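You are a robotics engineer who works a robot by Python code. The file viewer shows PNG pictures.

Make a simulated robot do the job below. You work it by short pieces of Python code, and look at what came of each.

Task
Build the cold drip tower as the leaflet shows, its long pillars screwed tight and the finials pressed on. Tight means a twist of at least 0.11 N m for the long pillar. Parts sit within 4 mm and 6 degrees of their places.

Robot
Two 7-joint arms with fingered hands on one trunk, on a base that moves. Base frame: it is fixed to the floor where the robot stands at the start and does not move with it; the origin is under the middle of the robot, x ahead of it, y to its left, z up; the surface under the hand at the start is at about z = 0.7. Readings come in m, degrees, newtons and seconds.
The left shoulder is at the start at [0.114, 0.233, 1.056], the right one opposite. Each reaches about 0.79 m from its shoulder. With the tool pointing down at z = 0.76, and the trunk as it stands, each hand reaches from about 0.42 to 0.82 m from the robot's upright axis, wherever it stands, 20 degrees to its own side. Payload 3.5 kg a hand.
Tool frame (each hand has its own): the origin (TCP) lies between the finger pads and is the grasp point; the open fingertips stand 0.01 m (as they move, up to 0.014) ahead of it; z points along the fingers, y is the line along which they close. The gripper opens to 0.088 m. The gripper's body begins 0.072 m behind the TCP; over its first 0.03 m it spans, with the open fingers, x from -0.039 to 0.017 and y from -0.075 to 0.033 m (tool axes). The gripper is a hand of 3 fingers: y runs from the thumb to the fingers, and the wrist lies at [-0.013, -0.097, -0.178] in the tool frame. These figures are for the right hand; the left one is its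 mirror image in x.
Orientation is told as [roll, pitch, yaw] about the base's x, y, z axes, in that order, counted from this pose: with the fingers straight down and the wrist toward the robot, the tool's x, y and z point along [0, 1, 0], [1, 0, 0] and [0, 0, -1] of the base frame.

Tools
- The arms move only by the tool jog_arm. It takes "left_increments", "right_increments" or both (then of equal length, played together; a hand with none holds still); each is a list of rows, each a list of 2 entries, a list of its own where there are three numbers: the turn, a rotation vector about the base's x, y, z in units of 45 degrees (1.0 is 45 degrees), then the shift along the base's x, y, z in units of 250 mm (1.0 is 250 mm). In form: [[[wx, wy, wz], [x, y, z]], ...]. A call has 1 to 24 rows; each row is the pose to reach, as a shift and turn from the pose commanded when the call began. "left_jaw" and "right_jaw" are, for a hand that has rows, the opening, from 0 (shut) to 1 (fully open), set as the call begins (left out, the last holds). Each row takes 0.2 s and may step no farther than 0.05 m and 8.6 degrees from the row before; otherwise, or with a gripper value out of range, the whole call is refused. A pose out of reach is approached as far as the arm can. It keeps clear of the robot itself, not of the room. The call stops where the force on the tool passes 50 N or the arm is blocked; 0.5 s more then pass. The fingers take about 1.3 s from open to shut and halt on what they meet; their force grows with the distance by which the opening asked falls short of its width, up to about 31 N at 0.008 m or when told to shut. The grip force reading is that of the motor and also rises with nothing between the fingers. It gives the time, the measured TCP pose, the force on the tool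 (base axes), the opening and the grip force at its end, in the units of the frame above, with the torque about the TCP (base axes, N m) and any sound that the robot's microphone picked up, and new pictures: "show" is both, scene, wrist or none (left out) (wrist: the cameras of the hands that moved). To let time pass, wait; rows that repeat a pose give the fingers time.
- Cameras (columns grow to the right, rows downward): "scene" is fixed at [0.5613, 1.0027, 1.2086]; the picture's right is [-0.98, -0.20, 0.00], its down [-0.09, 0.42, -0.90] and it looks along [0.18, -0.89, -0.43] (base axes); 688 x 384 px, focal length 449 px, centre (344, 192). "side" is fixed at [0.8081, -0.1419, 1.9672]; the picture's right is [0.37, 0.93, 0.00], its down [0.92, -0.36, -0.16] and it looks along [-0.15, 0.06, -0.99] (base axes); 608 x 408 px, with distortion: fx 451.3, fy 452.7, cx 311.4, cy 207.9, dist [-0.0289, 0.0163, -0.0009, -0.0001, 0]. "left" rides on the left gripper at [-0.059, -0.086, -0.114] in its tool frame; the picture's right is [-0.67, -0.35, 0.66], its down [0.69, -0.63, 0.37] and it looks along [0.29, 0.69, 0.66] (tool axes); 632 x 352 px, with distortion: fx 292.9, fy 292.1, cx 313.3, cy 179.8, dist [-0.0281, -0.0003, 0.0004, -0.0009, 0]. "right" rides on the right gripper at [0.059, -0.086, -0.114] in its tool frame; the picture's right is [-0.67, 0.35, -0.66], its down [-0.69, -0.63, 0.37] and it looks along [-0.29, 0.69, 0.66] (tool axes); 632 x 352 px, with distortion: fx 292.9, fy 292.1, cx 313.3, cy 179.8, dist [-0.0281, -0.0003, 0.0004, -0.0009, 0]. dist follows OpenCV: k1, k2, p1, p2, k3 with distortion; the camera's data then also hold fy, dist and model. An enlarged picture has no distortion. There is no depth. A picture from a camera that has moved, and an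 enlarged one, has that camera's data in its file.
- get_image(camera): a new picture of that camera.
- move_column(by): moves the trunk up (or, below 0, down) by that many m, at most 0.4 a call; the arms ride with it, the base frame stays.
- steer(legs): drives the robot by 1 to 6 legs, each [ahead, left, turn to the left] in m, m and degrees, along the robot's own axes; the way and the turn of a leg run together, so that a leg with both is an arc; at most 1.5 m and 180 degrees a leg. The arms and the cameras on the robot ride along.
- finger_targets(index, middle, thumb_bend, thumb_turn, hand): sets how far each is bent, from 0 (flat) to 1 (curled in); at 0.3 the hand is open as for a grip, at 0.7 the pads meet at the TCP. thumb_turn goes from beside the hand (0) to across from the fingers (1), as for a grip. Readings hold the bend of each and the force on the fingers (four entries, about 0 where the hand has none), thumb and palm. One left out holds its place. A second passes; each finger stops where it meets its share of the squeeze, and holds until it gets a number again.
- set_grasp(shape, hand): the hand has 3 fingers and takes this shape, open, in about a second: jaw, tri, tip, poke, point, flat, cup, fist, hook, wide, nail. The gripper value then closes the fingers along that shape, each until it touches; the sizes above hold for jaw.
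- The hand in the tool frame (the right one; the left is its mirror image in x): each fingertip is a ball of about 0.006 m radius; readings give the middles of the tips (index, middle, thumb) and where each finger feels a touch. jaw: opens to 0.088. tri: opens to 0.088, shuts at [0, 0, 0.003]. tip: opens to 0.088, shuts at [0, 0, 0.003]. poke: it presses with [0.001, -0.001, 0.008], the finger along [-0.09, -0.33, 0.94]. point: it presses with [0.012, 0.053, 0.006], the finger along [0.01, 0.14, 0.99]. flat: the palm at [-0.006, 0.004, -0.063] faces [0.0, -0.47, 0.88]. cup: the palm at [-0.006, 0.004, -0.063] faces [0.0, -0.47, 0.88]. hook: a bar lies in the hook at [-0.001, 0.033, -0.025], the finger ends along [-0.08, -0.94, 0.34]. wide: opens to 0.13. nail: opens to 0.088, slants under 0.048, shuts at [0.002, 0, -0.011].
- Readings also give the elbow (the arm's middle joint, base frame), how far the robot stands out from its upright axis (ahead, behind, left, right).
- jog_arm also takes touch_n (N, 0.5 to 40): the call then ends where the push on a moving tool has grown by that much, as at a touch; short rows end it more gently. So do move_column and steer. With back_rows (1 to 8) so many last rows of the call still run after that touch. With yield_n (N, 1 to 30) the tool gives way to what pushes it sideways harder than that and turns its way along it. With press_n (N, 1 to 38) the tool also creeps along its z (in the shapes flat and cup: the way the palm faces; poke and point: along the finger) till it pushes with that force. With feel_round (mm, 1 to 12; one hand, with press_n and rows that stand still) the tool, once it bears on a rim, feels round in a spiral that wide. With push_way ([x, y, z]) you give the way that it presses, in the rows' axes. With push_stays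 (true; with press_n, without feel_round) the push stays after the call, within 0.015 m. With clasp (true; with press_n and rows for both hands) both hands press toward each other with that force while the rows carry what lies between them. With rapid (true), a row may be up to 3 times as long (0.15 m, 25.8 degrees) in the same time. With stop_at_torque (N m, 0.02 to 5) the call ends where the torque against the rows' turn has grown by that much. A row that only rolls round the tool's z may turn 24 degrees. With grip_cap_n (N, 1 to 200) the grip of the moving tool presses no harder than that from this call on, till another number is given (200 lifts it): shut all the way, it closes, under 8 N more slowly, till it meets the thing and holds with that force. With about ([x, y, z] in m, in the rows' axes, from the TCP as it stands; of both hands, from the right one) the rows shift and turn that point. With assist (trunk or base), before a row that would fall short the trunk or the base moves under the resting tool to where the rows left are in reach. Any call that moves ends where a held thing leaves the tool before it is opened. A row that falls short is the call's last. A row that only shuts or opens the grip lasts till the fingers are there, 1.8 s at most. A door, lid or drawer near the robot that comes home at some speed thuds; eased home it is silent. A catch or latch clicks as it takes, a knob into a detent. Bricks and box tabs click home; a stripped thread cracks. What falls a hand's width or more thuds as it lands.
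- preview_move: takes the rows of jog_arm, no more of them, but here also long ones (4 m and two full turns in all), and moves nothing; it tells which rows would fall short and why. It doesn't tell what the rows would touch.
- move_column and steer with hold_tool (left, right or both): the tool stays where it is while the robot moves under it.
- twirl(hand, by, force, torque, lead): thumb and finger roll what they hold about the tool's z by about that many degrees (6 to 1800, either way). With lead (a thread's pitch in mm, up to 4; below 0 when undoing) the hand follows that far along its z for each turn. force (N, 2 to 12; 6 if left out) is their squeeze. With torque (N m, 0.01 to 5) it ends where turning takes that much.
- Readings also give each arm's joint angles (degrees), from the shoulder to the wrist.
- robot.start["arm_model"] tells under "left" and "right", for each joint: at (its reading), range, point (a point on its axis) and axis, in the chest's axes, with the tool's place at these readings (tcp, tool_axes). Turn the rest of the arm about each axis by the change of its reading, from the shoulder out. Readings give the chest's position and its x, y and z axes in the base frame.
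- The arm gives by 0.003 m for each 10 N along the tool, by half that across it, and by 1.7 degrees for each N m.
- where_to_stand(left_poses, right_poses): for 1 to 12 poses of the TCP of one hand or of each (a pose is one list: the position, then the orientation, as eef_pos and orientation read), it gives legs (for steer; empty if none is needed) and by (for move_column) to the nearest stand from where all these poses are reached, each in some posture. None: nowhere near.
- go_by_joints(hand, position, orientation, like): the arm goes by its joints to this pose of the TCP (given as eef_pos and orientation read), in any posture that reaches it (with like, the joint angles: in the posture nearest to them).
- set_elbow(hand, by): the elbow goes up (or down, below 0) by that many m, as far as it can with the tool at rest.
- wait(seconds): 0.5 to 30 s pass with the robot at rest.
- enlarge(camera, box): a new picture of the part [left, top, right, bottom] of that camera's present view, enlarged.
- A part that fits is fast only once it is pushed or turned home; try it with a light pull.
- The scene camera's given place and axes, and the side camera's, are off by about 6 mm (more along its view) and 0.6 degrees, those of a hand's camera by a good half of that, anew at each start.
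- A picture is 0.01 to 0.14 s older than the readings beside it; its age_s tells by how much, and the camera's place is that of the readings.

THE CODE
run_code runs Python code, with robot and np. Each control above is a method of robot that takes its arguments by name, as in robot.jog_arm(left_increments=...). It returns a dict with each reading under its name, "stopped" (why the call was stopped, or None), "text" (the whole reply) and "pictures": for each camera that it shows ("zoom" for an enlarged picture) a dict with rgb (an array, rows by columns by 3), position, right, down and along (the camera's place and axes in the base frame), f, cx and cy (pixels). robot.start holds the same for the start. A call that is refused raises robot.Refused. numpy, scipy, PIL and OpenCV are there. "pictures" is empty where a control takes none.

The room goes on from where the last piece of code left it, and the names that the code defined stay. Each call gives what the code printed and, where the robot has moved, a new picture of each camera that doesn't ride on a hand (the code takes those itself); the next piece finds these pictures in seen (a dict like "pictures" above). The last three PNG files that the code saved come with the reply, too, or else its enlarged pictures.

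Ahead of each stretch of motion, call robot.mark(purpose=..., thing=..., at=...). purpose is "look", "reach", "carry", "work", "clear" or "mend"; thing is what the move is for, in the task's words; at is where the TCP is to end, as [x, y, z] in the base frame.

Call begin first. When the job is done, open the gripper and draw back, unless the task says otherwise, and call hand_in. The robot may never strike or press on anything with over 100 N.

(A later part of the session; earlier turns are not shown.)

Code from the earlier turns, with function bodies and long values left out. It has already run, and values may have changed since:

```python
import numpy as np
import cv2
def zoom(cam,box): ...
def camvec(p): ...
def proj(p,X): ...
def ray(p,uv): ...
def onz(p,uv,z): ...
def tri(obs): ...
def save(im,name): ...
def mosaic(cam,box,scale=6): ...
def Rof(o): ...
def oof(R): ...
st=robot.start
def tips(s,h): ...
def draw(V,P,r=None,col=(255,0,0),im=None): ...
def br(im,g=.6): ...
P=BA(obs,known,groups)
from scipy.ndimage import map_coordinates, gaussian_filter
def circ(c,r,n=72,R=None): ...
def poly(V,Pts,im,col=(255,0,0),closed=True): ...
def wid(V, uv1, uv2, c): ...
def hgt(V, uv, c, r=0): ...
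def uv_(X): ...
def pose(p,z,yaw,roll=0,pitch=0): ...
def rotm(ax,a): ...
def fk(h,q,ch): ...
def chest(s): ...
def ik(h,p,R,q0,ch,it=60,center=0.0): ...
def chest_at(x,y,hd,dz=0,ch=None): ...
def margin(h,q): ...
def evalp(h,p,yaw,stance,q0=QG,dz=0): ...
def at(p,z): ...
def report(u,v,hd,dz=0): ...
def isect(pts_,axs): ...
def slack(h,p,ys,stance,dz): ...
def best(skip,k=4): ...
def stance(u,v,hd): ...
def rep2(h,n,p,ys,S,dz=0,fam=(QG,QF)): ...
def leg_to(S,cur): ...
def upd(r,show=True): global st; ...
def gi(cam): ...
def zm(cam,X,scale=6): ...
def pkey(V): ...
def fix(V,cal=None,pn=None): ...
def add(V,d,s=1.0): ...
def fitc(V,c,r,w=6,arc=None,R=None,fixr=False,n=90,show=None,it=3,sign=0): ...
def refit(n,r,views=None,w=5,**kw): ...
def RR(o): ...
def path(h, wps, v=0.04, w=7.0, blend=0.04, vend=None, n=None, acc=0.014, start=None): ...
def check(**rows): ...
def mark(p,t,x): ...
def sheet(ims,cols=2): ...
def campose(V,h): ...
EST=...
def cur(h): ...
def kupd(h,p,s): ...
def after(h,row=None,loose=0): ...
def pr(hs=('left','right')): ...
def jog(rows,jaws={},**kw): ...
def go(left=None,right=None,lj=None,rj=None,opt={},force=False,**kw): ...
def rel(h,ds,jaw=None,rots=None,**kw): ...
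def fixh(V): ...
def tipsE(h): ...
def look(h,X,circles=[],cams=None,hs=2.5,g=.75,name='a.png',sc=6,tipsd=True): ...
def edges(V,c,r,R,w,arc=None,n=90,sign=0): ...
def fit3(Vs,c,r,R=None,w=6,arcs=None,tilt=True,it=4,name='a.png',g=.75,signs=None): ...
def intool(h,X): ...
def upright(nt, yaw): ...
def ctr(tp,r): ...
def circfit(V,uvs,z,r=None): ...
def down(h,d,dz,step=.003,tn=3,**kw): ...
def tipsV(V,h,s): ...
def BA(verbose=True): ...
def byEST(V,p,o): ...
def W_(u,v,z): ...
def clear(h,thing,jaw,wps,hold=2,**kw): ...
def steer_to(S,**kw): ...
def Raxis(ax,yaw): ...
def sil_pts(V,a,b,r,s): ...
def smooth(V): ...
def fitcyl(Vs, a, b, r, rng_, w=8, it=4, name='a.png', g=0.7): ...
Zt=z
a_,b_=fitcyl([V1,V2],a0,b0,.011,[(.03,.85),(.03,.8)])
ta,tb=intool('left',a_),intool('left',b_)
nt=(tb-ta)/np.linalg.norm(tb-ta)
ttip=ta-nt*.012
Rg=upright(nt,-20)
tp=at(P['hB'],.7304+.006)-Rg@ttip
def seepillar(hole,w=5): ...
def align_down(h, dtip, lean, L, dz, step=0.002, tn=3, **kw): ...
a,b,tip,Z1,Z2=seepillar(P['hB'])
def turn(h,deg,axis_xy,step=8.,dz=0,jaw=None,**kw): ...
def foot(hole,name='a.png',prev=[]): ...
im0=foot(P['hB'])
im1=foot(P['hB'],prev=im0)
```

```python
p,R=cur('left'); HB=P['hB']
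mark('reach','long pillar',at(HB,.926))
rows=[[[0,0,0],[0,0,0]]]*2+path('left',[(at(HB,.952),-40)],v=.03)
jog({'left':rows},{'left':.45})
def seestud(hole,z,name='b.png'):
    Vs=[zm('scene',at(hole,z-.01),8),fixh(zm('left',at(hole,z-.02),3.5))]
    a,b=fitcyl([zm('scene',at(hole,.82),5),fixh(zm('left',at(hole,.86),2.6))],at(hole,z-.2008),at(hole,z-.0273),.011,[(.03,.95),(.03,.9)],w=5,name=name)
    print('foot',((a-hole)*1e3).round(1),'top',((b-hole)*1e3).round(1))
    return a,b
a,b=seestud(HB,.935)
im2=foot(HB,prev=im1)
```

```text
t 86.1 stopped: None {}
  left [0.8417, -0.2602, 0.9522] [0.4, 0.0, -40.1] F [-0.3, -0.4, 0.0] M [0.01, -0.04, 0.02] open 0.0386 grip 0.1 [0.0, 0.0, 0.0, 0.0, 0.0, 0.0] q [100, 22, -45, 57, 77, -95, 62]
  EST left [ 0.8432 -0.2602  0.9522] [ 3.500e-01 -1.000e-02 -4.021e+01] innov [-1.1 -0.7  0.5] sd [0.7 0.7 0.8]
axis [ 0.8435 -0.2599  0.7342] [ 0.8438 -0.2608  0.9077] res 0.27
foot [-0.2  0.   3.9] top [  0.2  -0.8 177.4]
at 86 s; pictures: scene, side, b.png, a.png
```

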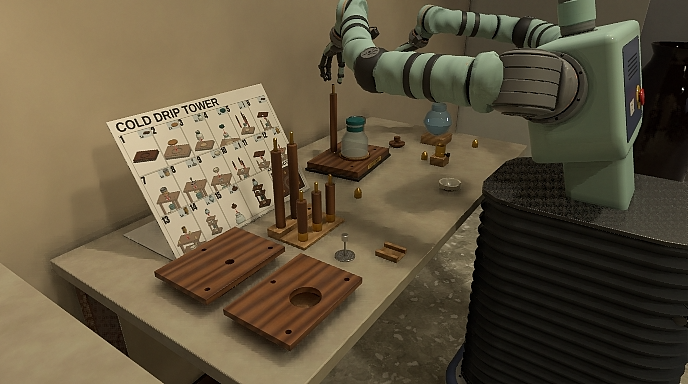

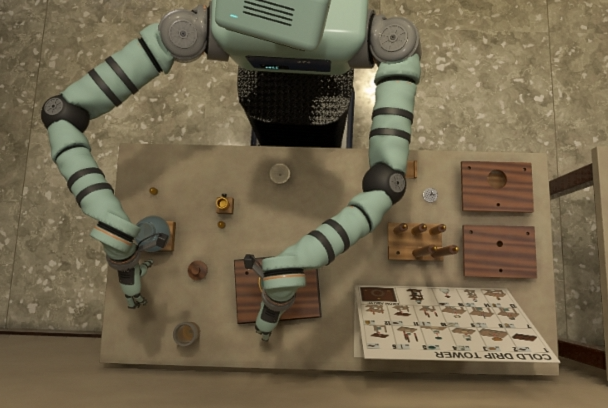

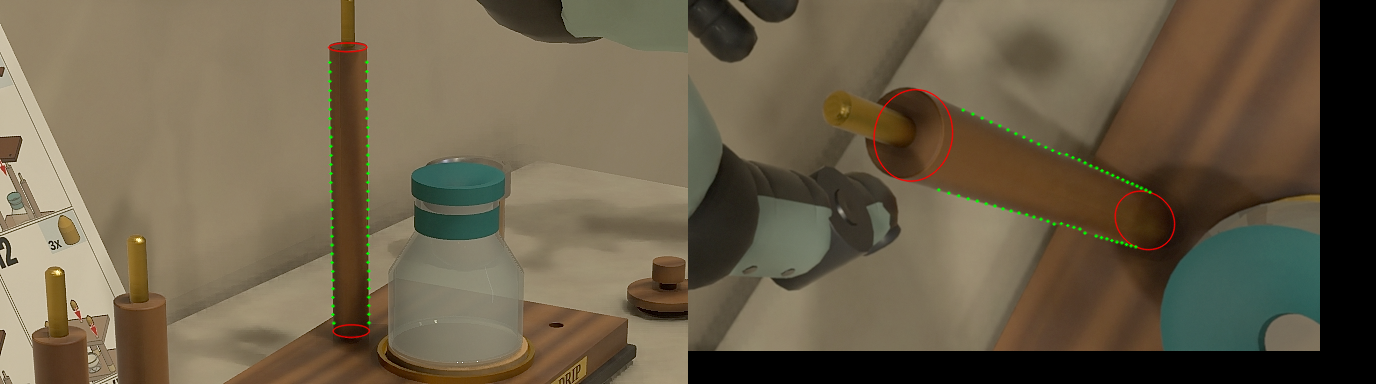

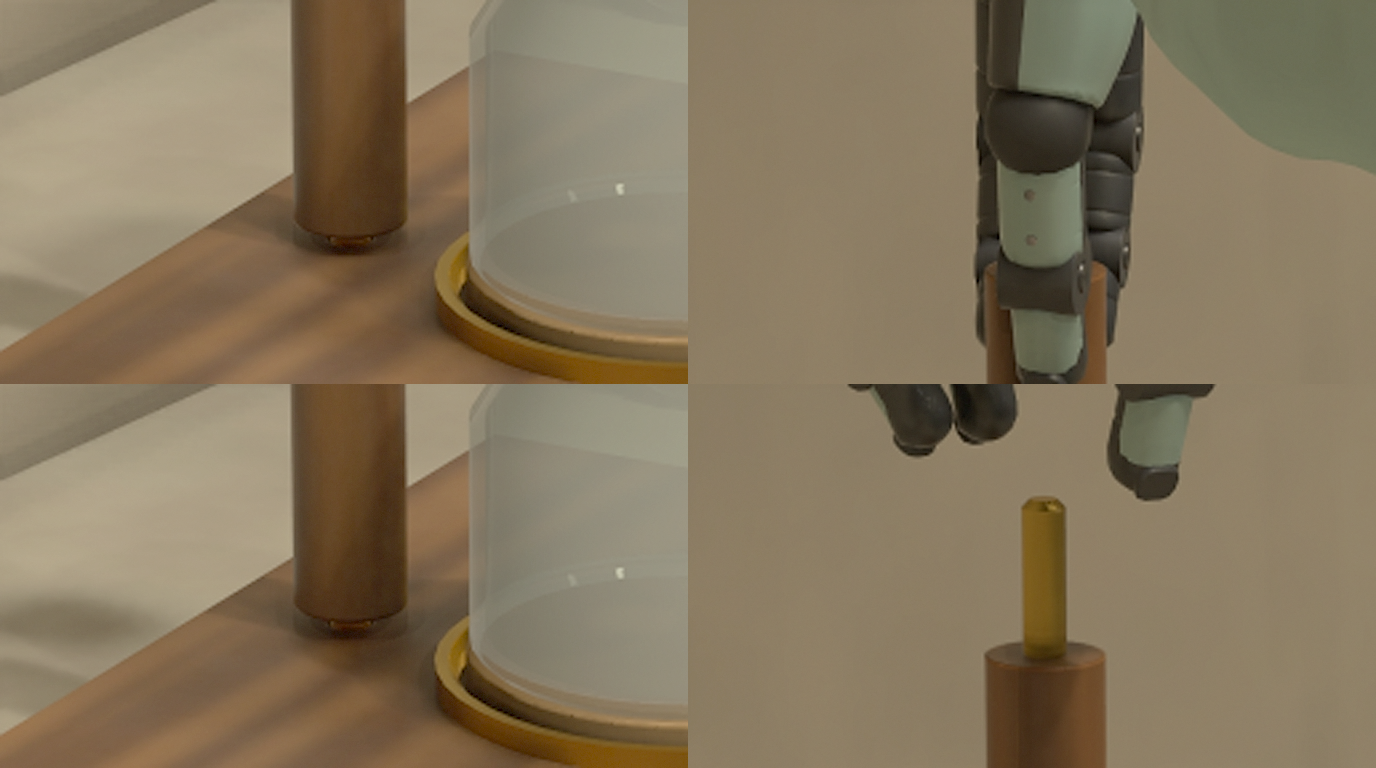

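```python
upd(robot.set_grasp(shape='tip',hand='left'),False)
G=at(HB,.9265)+[0,-.0004,0]
go(left=[(G,-40)],lj=.25,opt=dict(v=.008,acc=.006))
Vs=look('left',at(G,.925),[(at(HB,.909),.011),(at(G,.9365),.004)],hs=3,name='b.png')
mark('work','long pillar',at(HB,.923))
r=upd(robot.twirl(hand='left',by=360,force=5,torque=.06,lead=1.25),False); pr(['left']); after('left',None,[.3,.3,2])
im3=foot(HB,prev=im2)
```

```text
rows 5 t 88.5 stopped: None {}
  left [0.8435, -0.26, 0.9268] [-0.3, 0.1, -39.7] F [0.4, 0.6, -0.3] M [0.05, -0.01, -0.01] open 0.0253 grip 8.5 [0.0, 0.0, 0.0, 0.0, 0.0, 0.0] q [97, 23, -45, 59, 75, -92, 62]
  EST left [ 0.8436 -0.2604  0.9266] [ -0.35   0.08 -39.8 ] innov [-0.1 -0.1  0.3] sd [0.6 0.6 0.7]
t 156.8 stopped: it turns too hard, or the strokes slip, at about 0.05 N m {'fingers rolled': 334.0, 'strokes': 10}
  left [0.8717, -0.2575, 0.9232] [-0.2, -0.2, -20.4] F [-0.3, 0.7, -0.6] M [0.02, 0.0, -0.02] open 0.0224 grip 0.1 [0.0, 0.1, 0.0, 0.1, 0.1, 0.1] q [99, 16, -42, 47, 64, -98, 77]
  EST left [ 0.8716 -0.2597  0.9238] [ -0.31  -0.25 -20.4 ] innov [28.3  2.3 -3.5] sd [1.1 0.6 1. ]
at 157 s; pictures: scene, side, b.png, a.png
```

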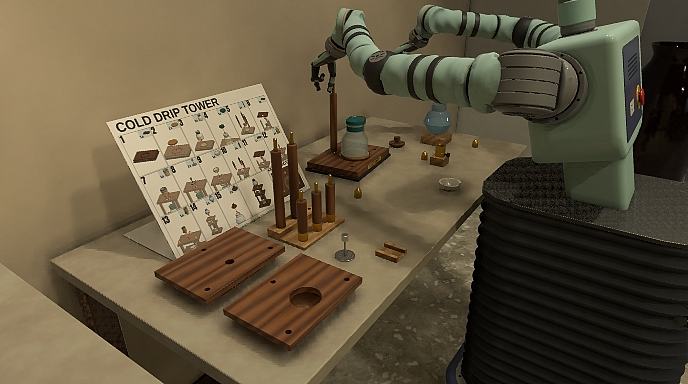

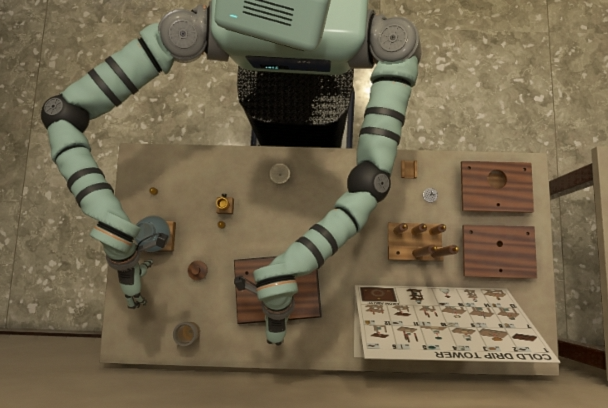

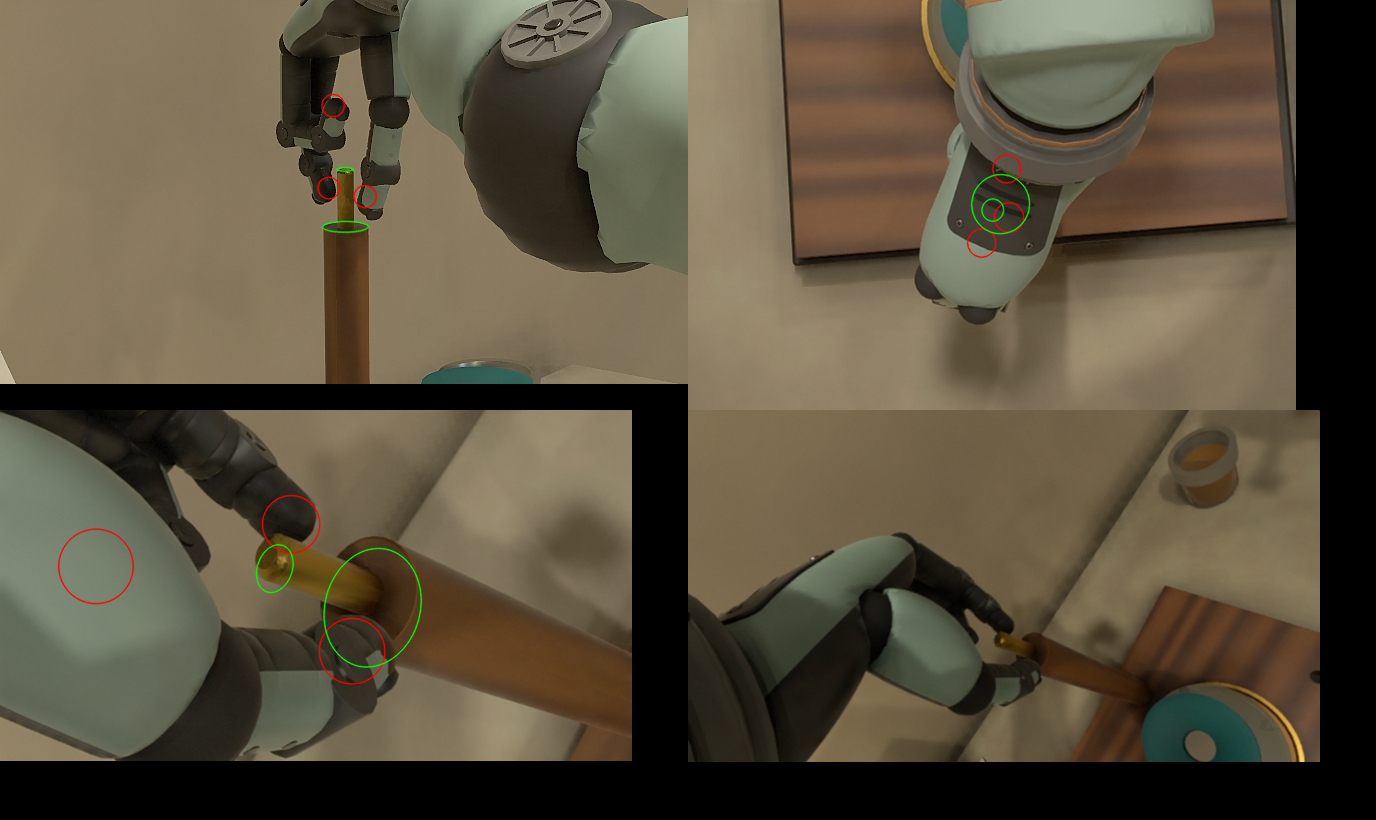

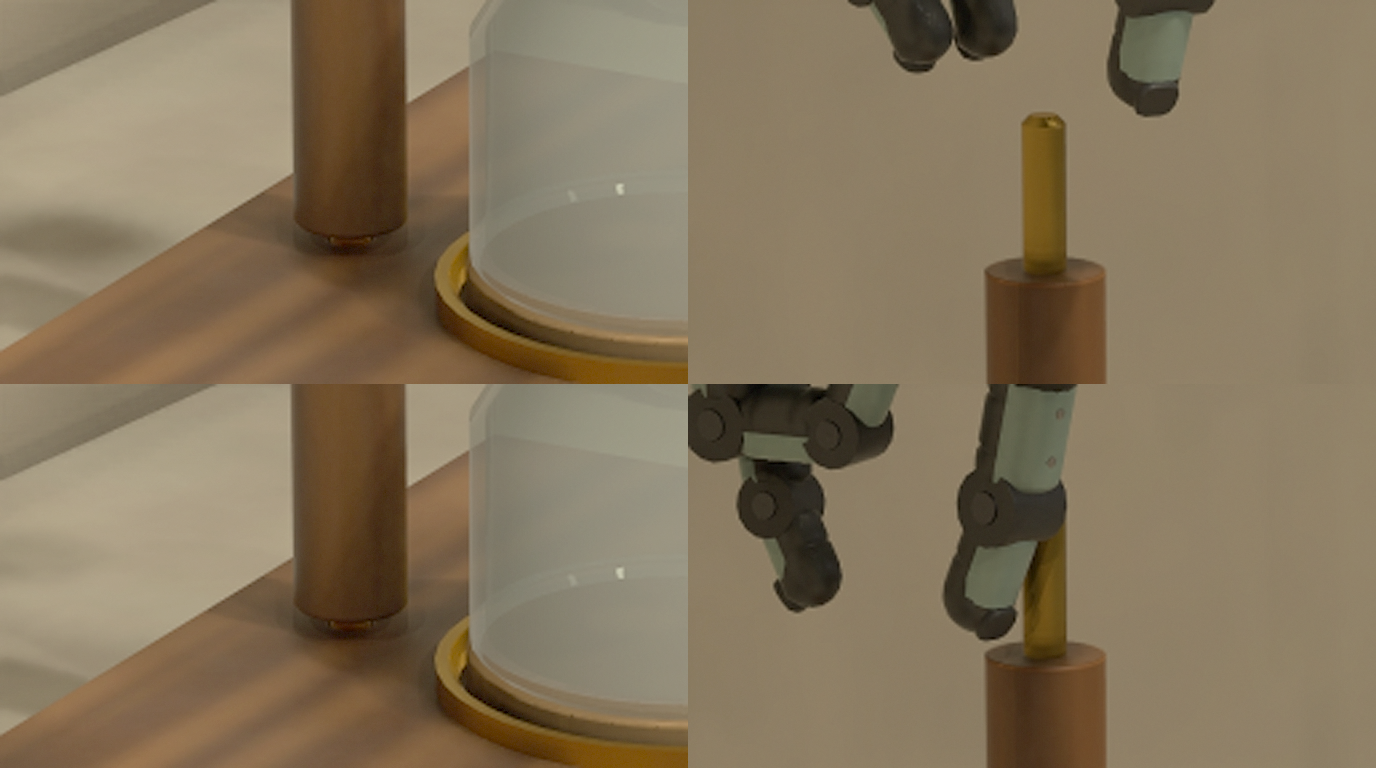

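```python
EST['left'][2]=np.array([100,100,100.]); after('left')
p,R=cur('left')
for y0 in (0,10,20,30):
    rows=path('left',[(at(p,.952),None,.01),(at(HB,.952),y0,.01),(at(HB,.898),y0)]); print(y0,check(left=rows))
for y0 in (-90,-100,-110):
    rows=path('left',[(at(p,.952),None,.01),(at(HB,.952),-20,.01),(at(HB,.898),-20,.001),(at(HB,.897),y0)],n=24); print(y0,check(left=rows))
Z=zm('side',P['bFR']);Z2=zm('side',P['bFL']); save(sheet([draw(fix(z),np.array([P[k] for k in ['bFR','bFL','hR','hL','bBR','bBL']])) for z in (Z,Z2)]),'a.png')
```

```text
EST left [ 0.872  -0.2581  0.9231] [ -0.31  -0.25 -20.4 ] innov [ 0.3  1.6 -0.8] sd [1.1 1.1 1.1]
0 True
10 True
PREVIEW left hand would fall short: row 7, 8, 9, 10, 11 (row 7: the arm is stretched; short by 0.007 m and 5.0 degrees; the last pose is in reach with the trunk moved by -0.05 m; with assist the robot looks for a place from which the rows are in reach)
left fingertips at the last pose, as now bent (base frame): [[0.86, -0.253, 0.894], [0.837, -0.252, 0.937], [0.825, -0.266, 0.896]]
20 False
PREVIEW left hand would fall short: row 6, 7, 8, 9, 10, 11, 12 (row 6: the arm is stretched; short by 0.005 m and 5.0 degrees; the last pose is in reach with the trunk moved by -0.1 m; with assist the robot looks for a place from which the rows are in reach)
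left fingertips at the last pose, as now bent (base frame): [[0.858, -0.25, 0.894], [0.836, -0.254, 0.937], [0.826, -0.269, 0.896]]
30 False
-90 True
-100 True
PREVIEW left hand would fall short: row 20, 21, 22, 23, 24 (row 20: the arm is stretched; short by 0.002 m and 4.0 degrees; the last pose is in reach with the trunk moved by -0.1 m; with assist the robot looks for a place from which the rows are in reach)
left fingertips at the last pose, as now bent (base frame): [[0.836, -0.276, 0.893], [0.851, -0.259, 0.936], [0.849, -0.241, 0.895]]
-110 False
at 157 s; pictures: scene, side, a.png
```

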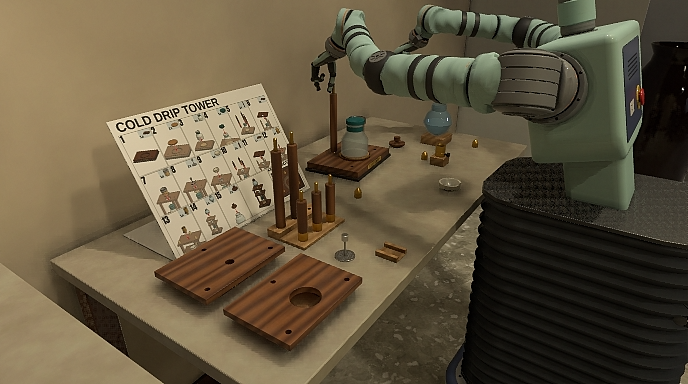

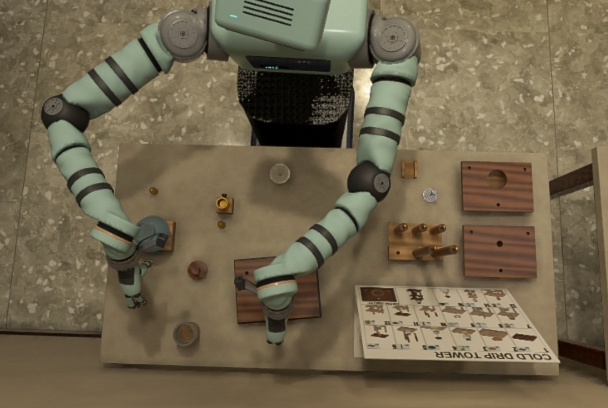

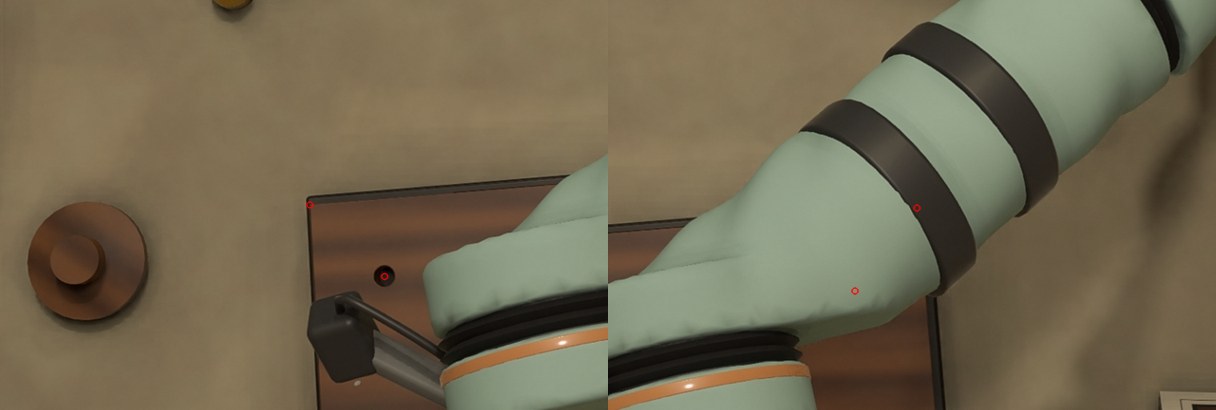

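```python
mark('mend','long pillar',at(HB,.898))
go(left=[(at(p,.954),None)],opt=dict(v=.02))
upd(robot.set_grasp(shape='jaw',hand='left'),False)
go(left=[(at(HB,.954),-5,.012),(at(HB,.898),0)],lj=.40,opt=dict(v=.022))
Vs=look('left',at(HB,.905),[(at(HB,.909),.011),(at(HB,.9365),.004)],hs=3,name='b.png')
def studz(hole,ref=None):
    Z=zm('scene',hole+[0,0,.008],16); return Z
F0=studz(HB)
```

```text
rows 4 t 158.0 stopped: None {}
  left [0.8707, -0.2568, 0.9548] [-0.6, 0.2, -20.3] F [-0.2, -0.2, -0.6] M [0.0, 0.03, 0.01] open 0.0224 grip 0.0 [0.0, 0.1, 0.1, 0.0, 0.0, 0.0] q [103, 16, -40, 45, 67, -101, 76]
  EST left [ 0.8713 -0.2578  0.9542] [ -0.56   0.21 -20.42] innov [-1.2  0.7  0.4] sd [0.8 0.8 0.8]
rows 7 t 160.9 stopped: None {}
  left [0.8449, -0.2596, 0.8981] [0.2, 0.0, 0.3] F [-0.2, 0.4, -0.4] M [0.0, -0.01, -0.03] open 0.0352 grip 0.1 [0.1, 0.0, 0.1, 0.0, 0.0, 0.0] q [100, 10, -45, 45, 64, -112, 106]
  EST left [ 0.8441 -0.2599  0.8981] [ 0.22 -0.    0.12] innov [1.2 0.1 0.2] sd [0.7 0.7 0.7]
at 161 s; pictures: scene, side, b.png
```

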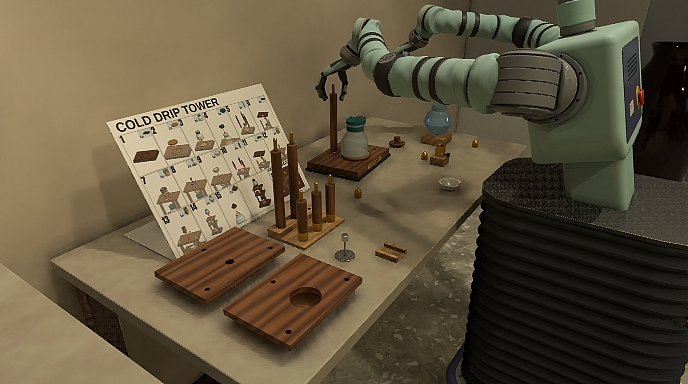

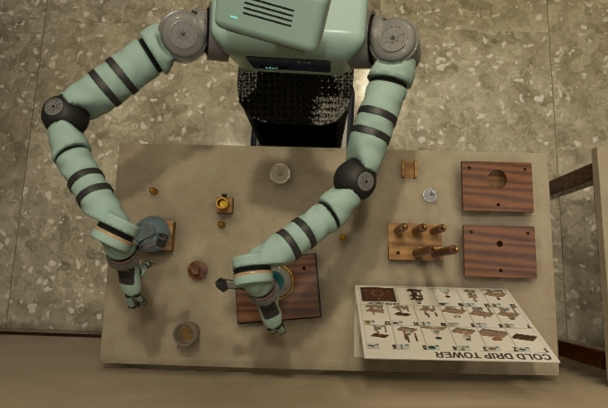

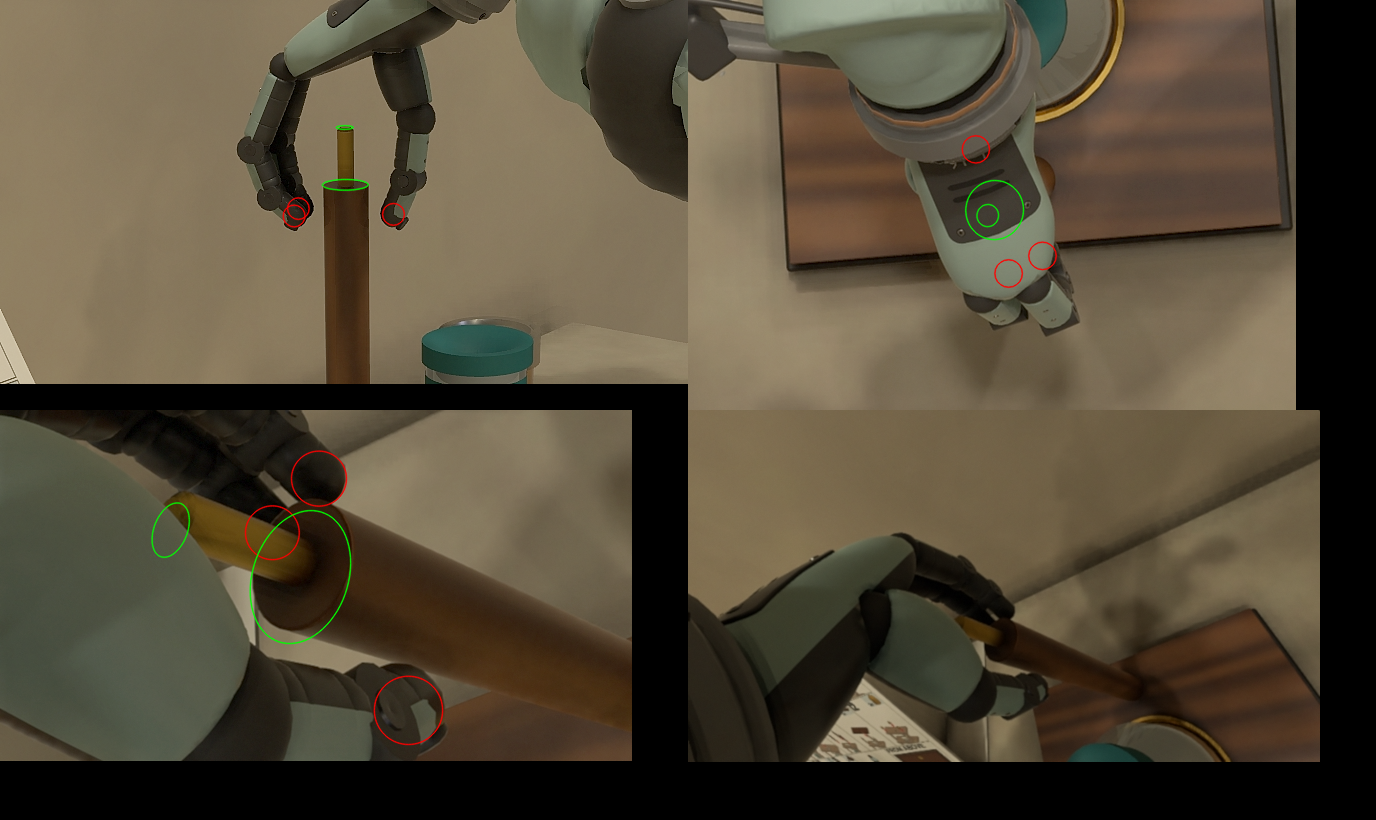

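```python
def topfit(h,c,r=.011,arc=None,w=8,name='b.png',sc=4):
    V=fixh(zm(h,c,sc)); im=br(V['rgb'],.55)
    cc,rr,uv,e=fitc(V,c,r,w=w,arc=arc,fixr=True,show=im,it=4); poly(fix(V),circ(cc,r),im); 
    if name: save(cv2.resize(im,None,fx=1.5,fy=1.5),name)
    print('seen-expected',((cc-c)*1e3).round(1),'in tool',(intool(h,cc)*1e3).round(1),'res',round(e,2)); return cc
cc=topfit('left',at(HB,.909)+[.0013,-.0013,0])
```

```text
seen-expected [0.4 0.1 0. ] in tool [ -1.2   1.2 -10.9] res 0.26
at 161 s; pictures: b.png
```

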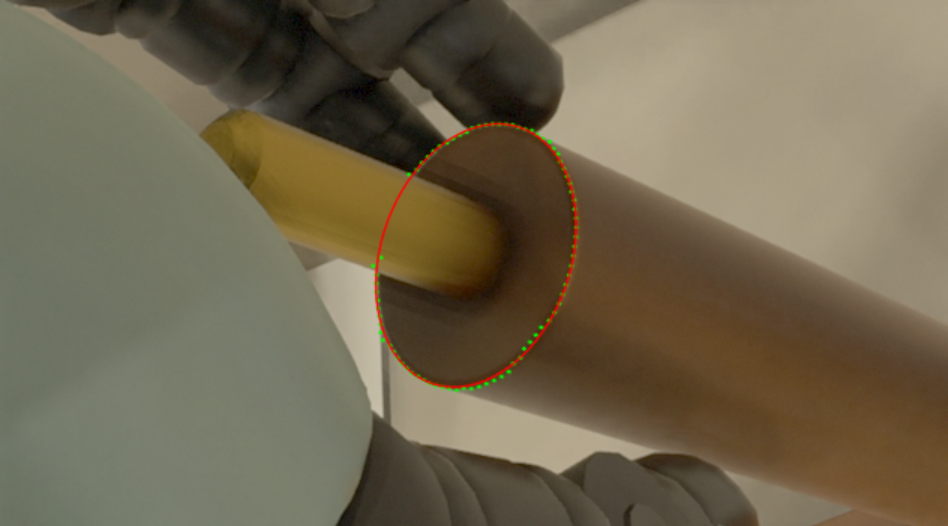

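```python
mark('work','long pillar',at(HB,.895))
rel('left',[[.001,-.001,0]]*5,jaw=0,grip_cap_n=12)
kupd('left',at(HB,cur('left')[0][2]),[.5,.5,100])
def roll_rows(deg,step=15.,pre=0,post=0,d=(0,0,0)):
    n=int(np.ceil(abs(deg)/step)); 
    wts=np.r_[.6,np.ones(n-1),.4]; f=np.cumsum(wts)/wts.sum()
    return [[[0,0,0],[0,0,0]]]*pre+[[[0,0,deg*x/45],[0,0,0]] for x in f]+[[[0,0,deg/45],(np.array(d)/.25).tolist()]]*post
def sink(Za,Zb):
    # how far the pillar's foot went down between two scene zooms (mm)
    def prof(Z): return gaussian_filter(Z['rgb'].astype(float).sum(2),1.0)
    return prof(Za),prof(Zb)
try: jog({'left':roll_rows(-90)},stop_at_torque=.15)
except robot.Refused as e: print(e)
im4=foot(HB,prev=im3)
```

```text
t 162.4 stopped: None {'left_mean force': [0.12, 0.04, -0.07], 'left_touch': [[-0.004, 0.0097, 0.0028], [0.0074, 0.0084, 0.0038], [-0.0009, -0.0112, 0.0021]], 'right_mean force': [-0.14, -0.19, 0.16]}
  left [0.8443, -0.2613, 0.8985] [0.2, 0.0, 0.2] F [-1.1, 1.1, -0.1] M [-0.01, 0.0, 0.0] open 0.0163 grip 9.9 [4.1, 2.8, 0.0, 0.0, 7.4, 0.0] q [100, 10, -45, 44, 64, -111, 105]
  EST left [ 0.8449 -0.2611  0.8981] [0.21 0.   0.09] innov [-0.7 -0.8 -0.1] sd [0.6 0.6 0.6]
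t 164.3 stopped: None {'left_touch': [[-0.0034, 0.01, 0.0034], [0.0071, 0.0075, 0.0029], [-0.0007, -0.0115, 0.0016]]}
  left [0.8451, -0.2603, 0.8978] [0.2, 0.0, -89.7] F [-0.8, 0.7, -0.2] M [0.0, 0.0, 0.02] open 0.0153 grip 8.8 [5.7, 4.5, 0.1, 0.0, 10.0, 0.0] q [98, 16, -29, 33, 95, -89, -12]
  EST left [ 0.8443 -0.2605  0.8981] [ 7.000e-02 -3.000e-02 -8.976e+01] innov [ 0.9 -0.4  0.2] sd [0.4 0.4 0.5]
at 164 s; pictures: scene, side, a.png
```

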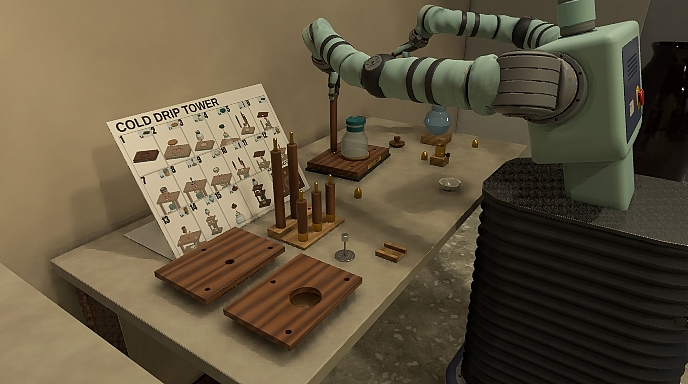

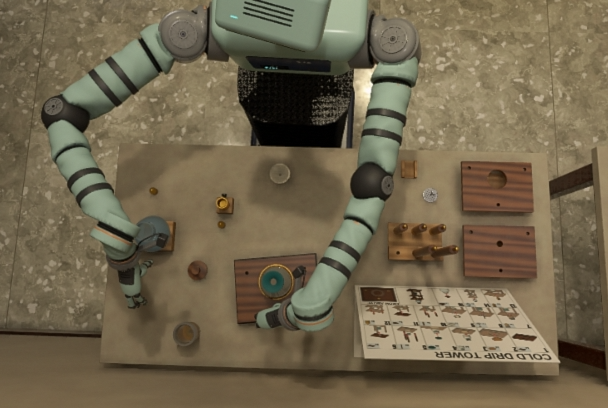

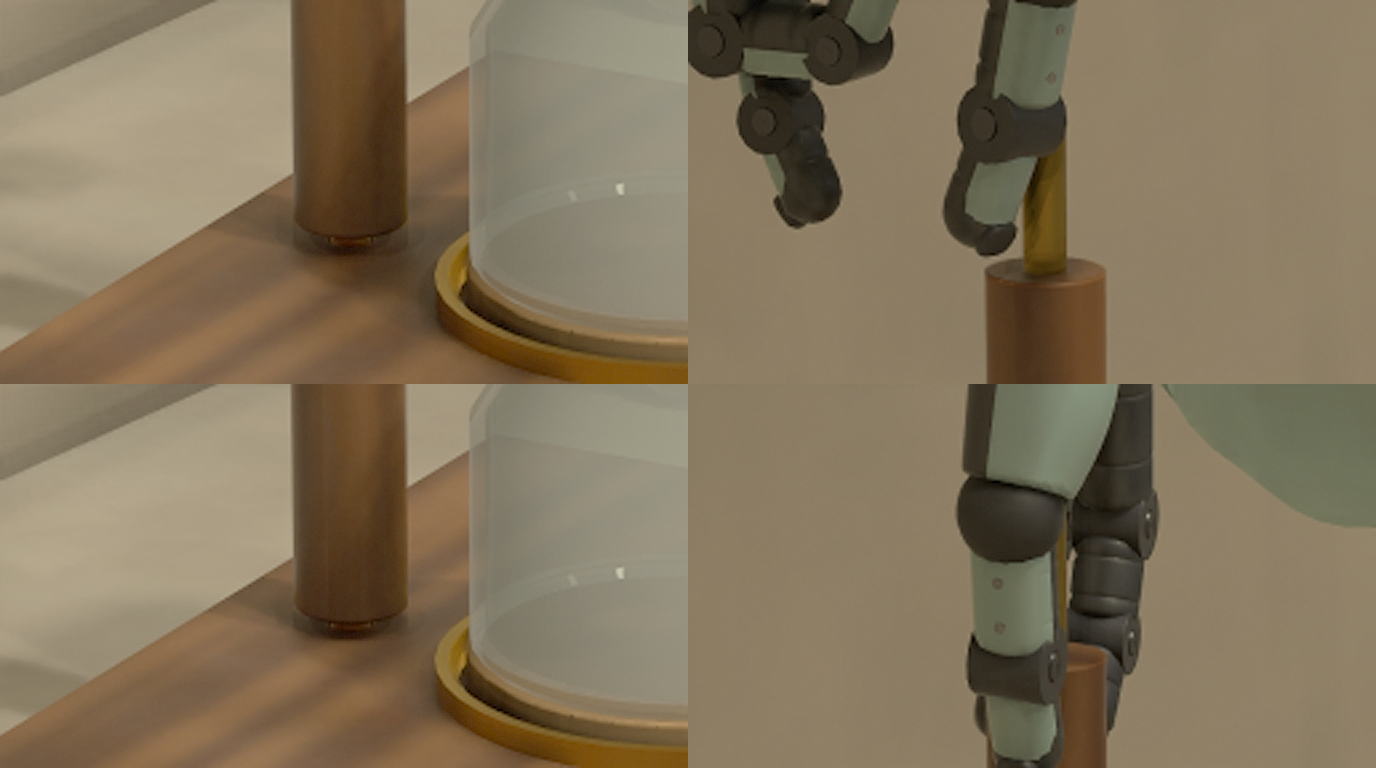

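```python
import io,contextlib
def quiet(f,*a,**k):
    with contextlib.redirect_stdout(io.StringIO()): return f(*a,**k)
def studtop(hole,z0=.9345):
    # height of the stud's top in the scene camera, from the brass colour along the axis
    Z=zm('scene',at(hole,z0),12); W=fix(Z); zs=np.arange(z0+.008,z0-.012,-.00005); im=gaussian_filter(Z['rgb'].astype(float),(.8,.8,0))
    u=proj(W,np.array([at(hole,z) for z in zs])); pf=np.mean([[map_coordinates(im[...,j],[u[:,1],u[:,0]+du],order=1) for j in range(3)] for du in (-3,0,3)],0)
    y=pf[2]/pf[0]; lo=np.median(y[-80:]); hi=np.median(y[:30]); i=np.argmax(y<(lo+hi)/2)
    return zs[i]-.001,(hi,lo)
def stroke(h,hole,deg,tq=.15,cap=12,step=18):
    quiet(jog,{h:roll_rows(deg,22,pre=2)},{h:.37})
    z=studtop(hole)
    quiet(jog,{h:roll_rows(-deg,step,pre=3)},{h:0},stop_at_torque=tq,grip_cap_n=cap)
    print('t',st['time'],'stud before %.4f'%z[0],np.round(z[1],2),'yaw',st[h+'_orientation'][2],'F',st[h+'_wrist_force'],'M',st[h+'_moment'],st[h+'_finger forces'],st['stopped'],{k:v for k,v in st.items() if 'sound' in k or 'heard' in k})
    return z[0]
for i in range(5):
    stroke('left',HB,90)
    if st['stopped']: break
im5=foot(HB,prev=im4)
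```

```text
t 170.8 stud before 0.9353 [0.62 0.12] yaw -89.8 F [1.5, -0.5, 0.0] M [-0.04, 0.02, 0.02] [7.7, 5.7, 0.0, 0.0, 10.8, 0.0] None {}
t 177.6 stud before 0.9349 [0.62 0.11] yaw -89.9 F [-1.8, 0.4, 0.7] M [-0.03, 0.02, 0.03] [8.9, 3.6, 0.0, 0.1, 11.0, 0.0] None {}
t 184.0 stud before 0.9348 [0.62 0.12] yaw -89.9 F [-2.9, -1.0, 0.4] M [-0.02, 0.02, 0.01] [10.4, 2.7, 0.0, 0.0, 11.6, 0.1] None {}
t 189.8 stud before 0.9344 [0.62 0.11] yaw -89.9 F [-0.3, 3.6, 0.4] M [-0.02, 0.01, 0.02] [8.5, 3.2, 0.0, 0.0, 14.1, 0.1] None {}
t 195.8 stud before 0.9340 [0.62 0.12] yaw -89.9 F [-1.4, -0.1, 0.4] M [-0.01, 0.01, 0.03] [6.8, 4.8, 0.1, 0.1, 11.1, 0.1] None {}
at 196 s; pictures: scene, side, a.png
```

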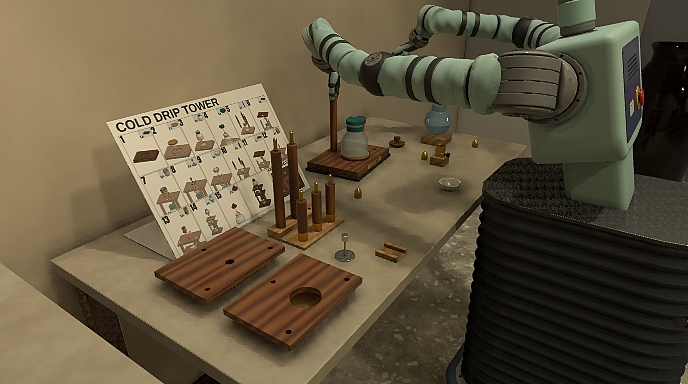

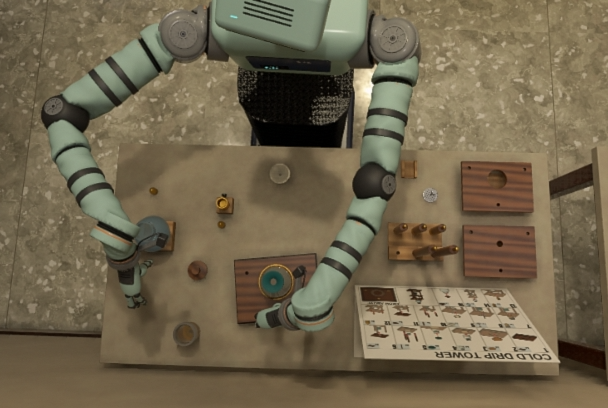

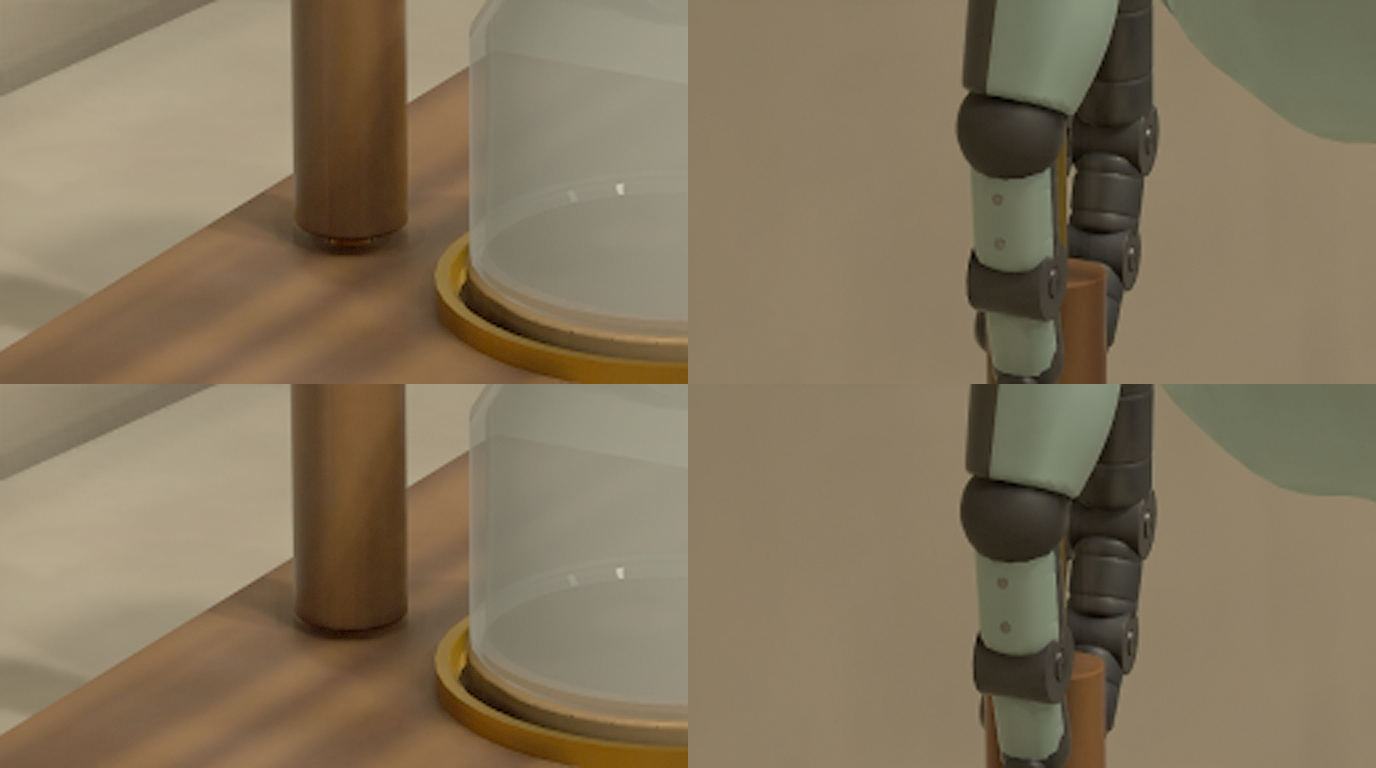

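```python
def stroke(h,deg,tq=.15,cap=12,step=18,back=None):
    upd(robot.jog_arm(**{h+'_increments':roll_rows(deg if back is None else back,22,pre=2),h+'_jaw':.37}),False)
    upd(robot.jog_arm(**{h+'_increments':roll_rows(-deg,step,pre=3),h+'_jaw':0},stop_at_torque=tq,grip_cap_n=cap),False)
    print('t',st['time'],'yaw',st[h+'_orientation'][2],'F',st[h+'_wrist_force'],'M',st[h+'_moment'],st[h+'_finger forces'],st['stopped'],{k:v for k,v in st.items() if 'sound' in k or 'heard' in k})
for i in range(6):
    stroke('left',90,step=18 if i<3 else 13)
    if st['stopped']: break
after('left',None,[.5,.5,.5])
im6=foot(HB,prev=im5); print(st['text'])
```

```text
t 201.7 yaw -89.7 F [-2.0, 3.1, 0.1] M [0.0, 0.02, 0.01] [7.7, 3.9, 0.0, 0.0, 12.9, 0.1] None {}
t 207.7 yaw -89.9 F [1.7, 0.8, -0.4] M [0.02, 0.0, 0.03] [6.4, 3.3, 0.0, 0.0, 9.8, 0.0] None {}
t 213.7 yaw -90.0 F [-0.2, -0.4, 0.1] M [0.02, 0.01, 0.04] [8.9, 3.9, 0.0, 0.0, 12.1, 0.1] None {}
t 220.3 yaw -89.8 F [-3.8, 1.2, 0.9] M [0.0, 0.0, 0.01] [10.6, 3.3, 0.0, 0.0, 13.3, 0.0] None {}
t 227.1 yaw -90.0 F [-1.9, 0.4, -0.3] M [-0.05, 0.02, 0.06] [9.7, 3.0, 0.0, 0.0, 12.6, 0.1] None {}
t 233.8 yaw -89.9 F [-8.6, 1.4, -1.1] M [-0.03, 0.04, 0.09] [6.4, 4.3, 0.0, 0.1, 14.9, 0.0] None {}
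  EST left [ 0.8437 -0.2614  0.8983] [ -0.22  -0.46 -90.01] innov [-2.3 -1.5  0.1] sd [0.6 0.6 0.6]
time: 233.8
left_eef_pos: [0.8423, -0.2614, 0.8983]
left_orientation: [-0.2, -0.4, -89.9]
left_wrist_force: [-8.6, 1.4, -1.1]
left_moment: [-0.03, 0.04, 0.09]
left_opening: 0.0133
left_gripper_force: 11.9
left_shape: jaw
left_bend: [0.65, 0.65, 0.63, 0.99]
left_finger forces: [6.4, 4.3, 0.0, 0.1, 14.9, 0.0]
left_fingertips: [[-0.0052, 0.0104, 0.0032], [0.0082, 0.0123, 0.0028], [-0.0038, -0.0145, 0.0015]]
left_touch: [[-0.0038, 0.0072, 0.0029], [0.0072, 0.0085, 0.0035], [-0.0028, -0.0108, 0.0026]]
left_joint angles: [99.1, 18.5, -40.3, 32.5, 104.9, -84.0, -13.5]
left_elbow: [0.6625, 0.0561, 1.0376]
right_eef_pos: [0.6721, -0.5035, 0.9203]
right_orientation: [0.3, -0.1, -29.5]
right_wrist_force: [0.8, 0.2, -1.2]
right_moment: [-0.02, -0.02, -0.02]
right_opening: 0.0799
right_gripper_force: 0.0
right_shape: wide
right_bend: [0.34, 0.34, 0.33, 0.98]
right_finger forces: [0.0, 0.0, 0.0, 0.0, 0.0, 0.0]
right_fingertips: [[0.005, 0.0451, 0.0037], [-0.0092, 0.0454, 0.0039], [-0.0005, -0.0466, 0.0029]]
right_joint angles: [84.9, 72.7, -56.2, 92.0, 90.1, -83.1, 70.3]
right_elbow: [0.2945, -0.5053, 1.0647]
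left joints allow a turn about the tool's z of: [0.0, -100.0]
trunk travel left (down, up): [-0.133, 0.321]
robot x, y, heading: [0.2084, 0.0461, -24.8]
stands out: [0.742, 0.257, 0.299, 0.528]
chest position: [0.253, 0.0208, 1.049]
chest axes: [[0.8728, -0.4063, -0.2705], [0.4224, 0.9064, 0.0015], [0.2445, -0.1155, 0.9627]]
at 234 s; pictures: scene, side, a.png
```

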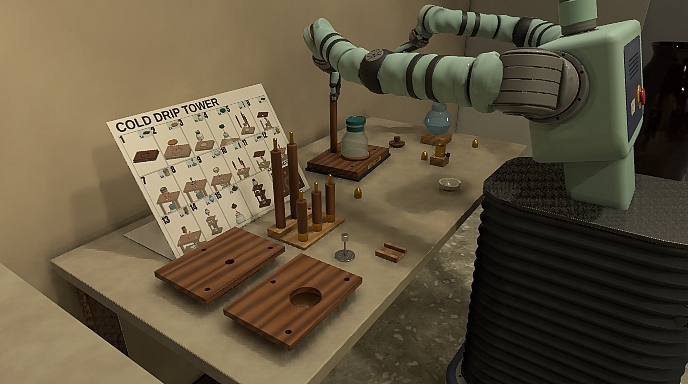

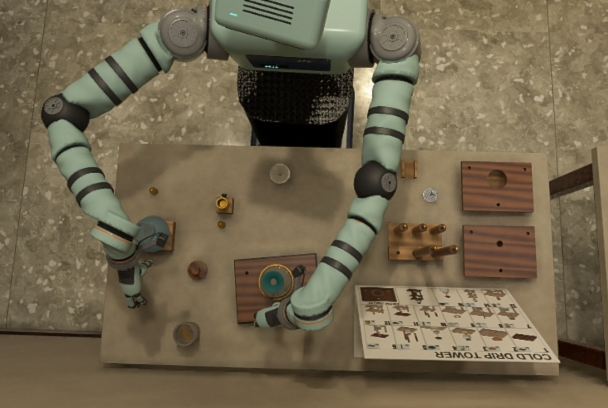

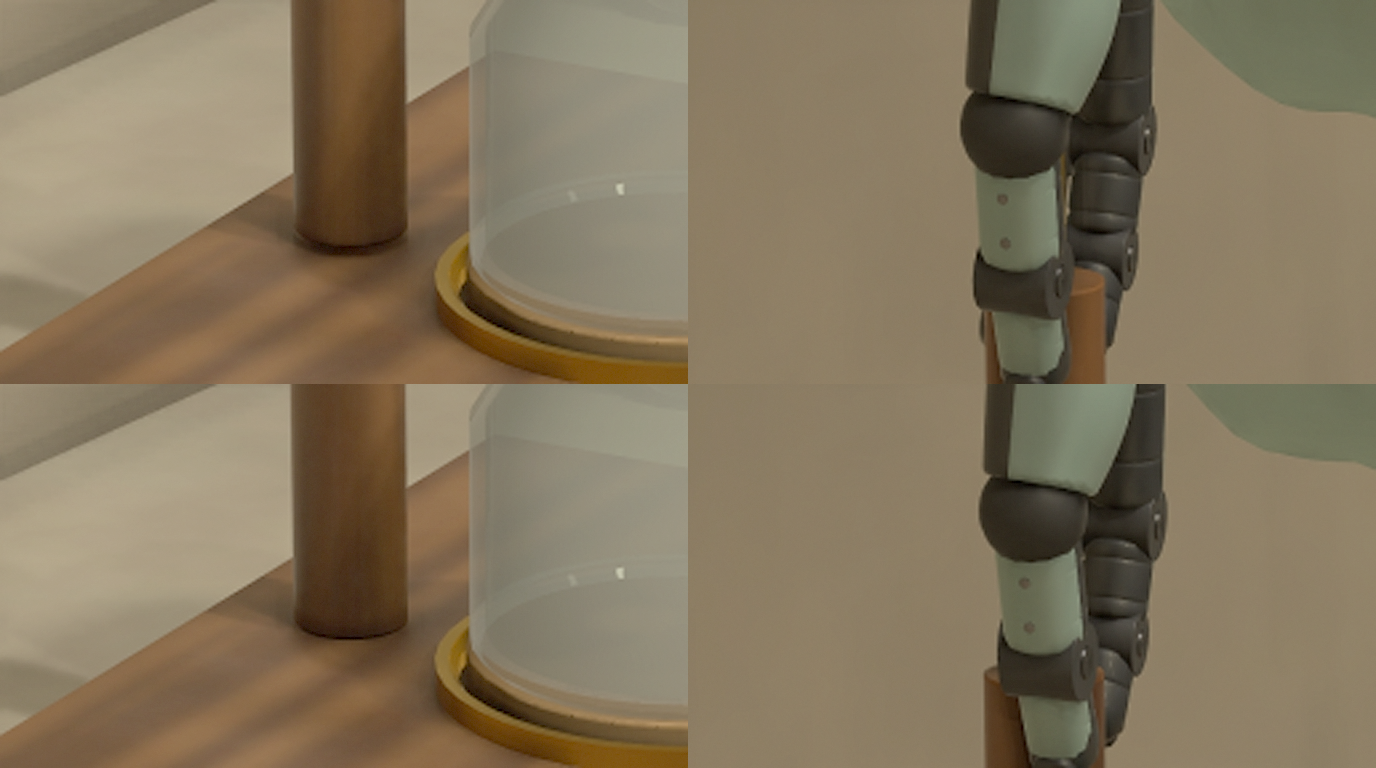

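```python
upd(robot.jog_arm(left_increments=roll_rows(70,22,pre=2),left_jaw=.37),False); pr(['left']); after('left',None,[2,2,.5])
print(studtop(HB,.932))
cc=topfit('left',at(HB,.905)+[.001,-.001,0])
```

```text
t 237.2 stopped: None {}
  left [0.8438, -0.2614, 0.8993] [0.1, -0.1, -19.8] F [0.3, 0.6, -0.1] M [0.0, 0.01, -0.02] open 0.0316 grip 0.0 [0.0, 0.0, 0.0, 0.0, 0.0, 0.1] q [100, 21, -59, 56, 75, -95, 88]
  EST left [ 0.8441 -0.261   0.8985] [  0.03  -0.09 -19.85] innov [0.6 0.4 0.5] sd [1.  1.  0.6]
(np.float64(0.9320000000000008), (np.float64(0.6175910925153184), np.float64(0.12080384477871903)))
seen-expected [ 1.4 -0.5  0. ] in tool [ 0.3  1.9 -6.5] res 0.7
at 237 s; pictures: scene, side, b.png
```

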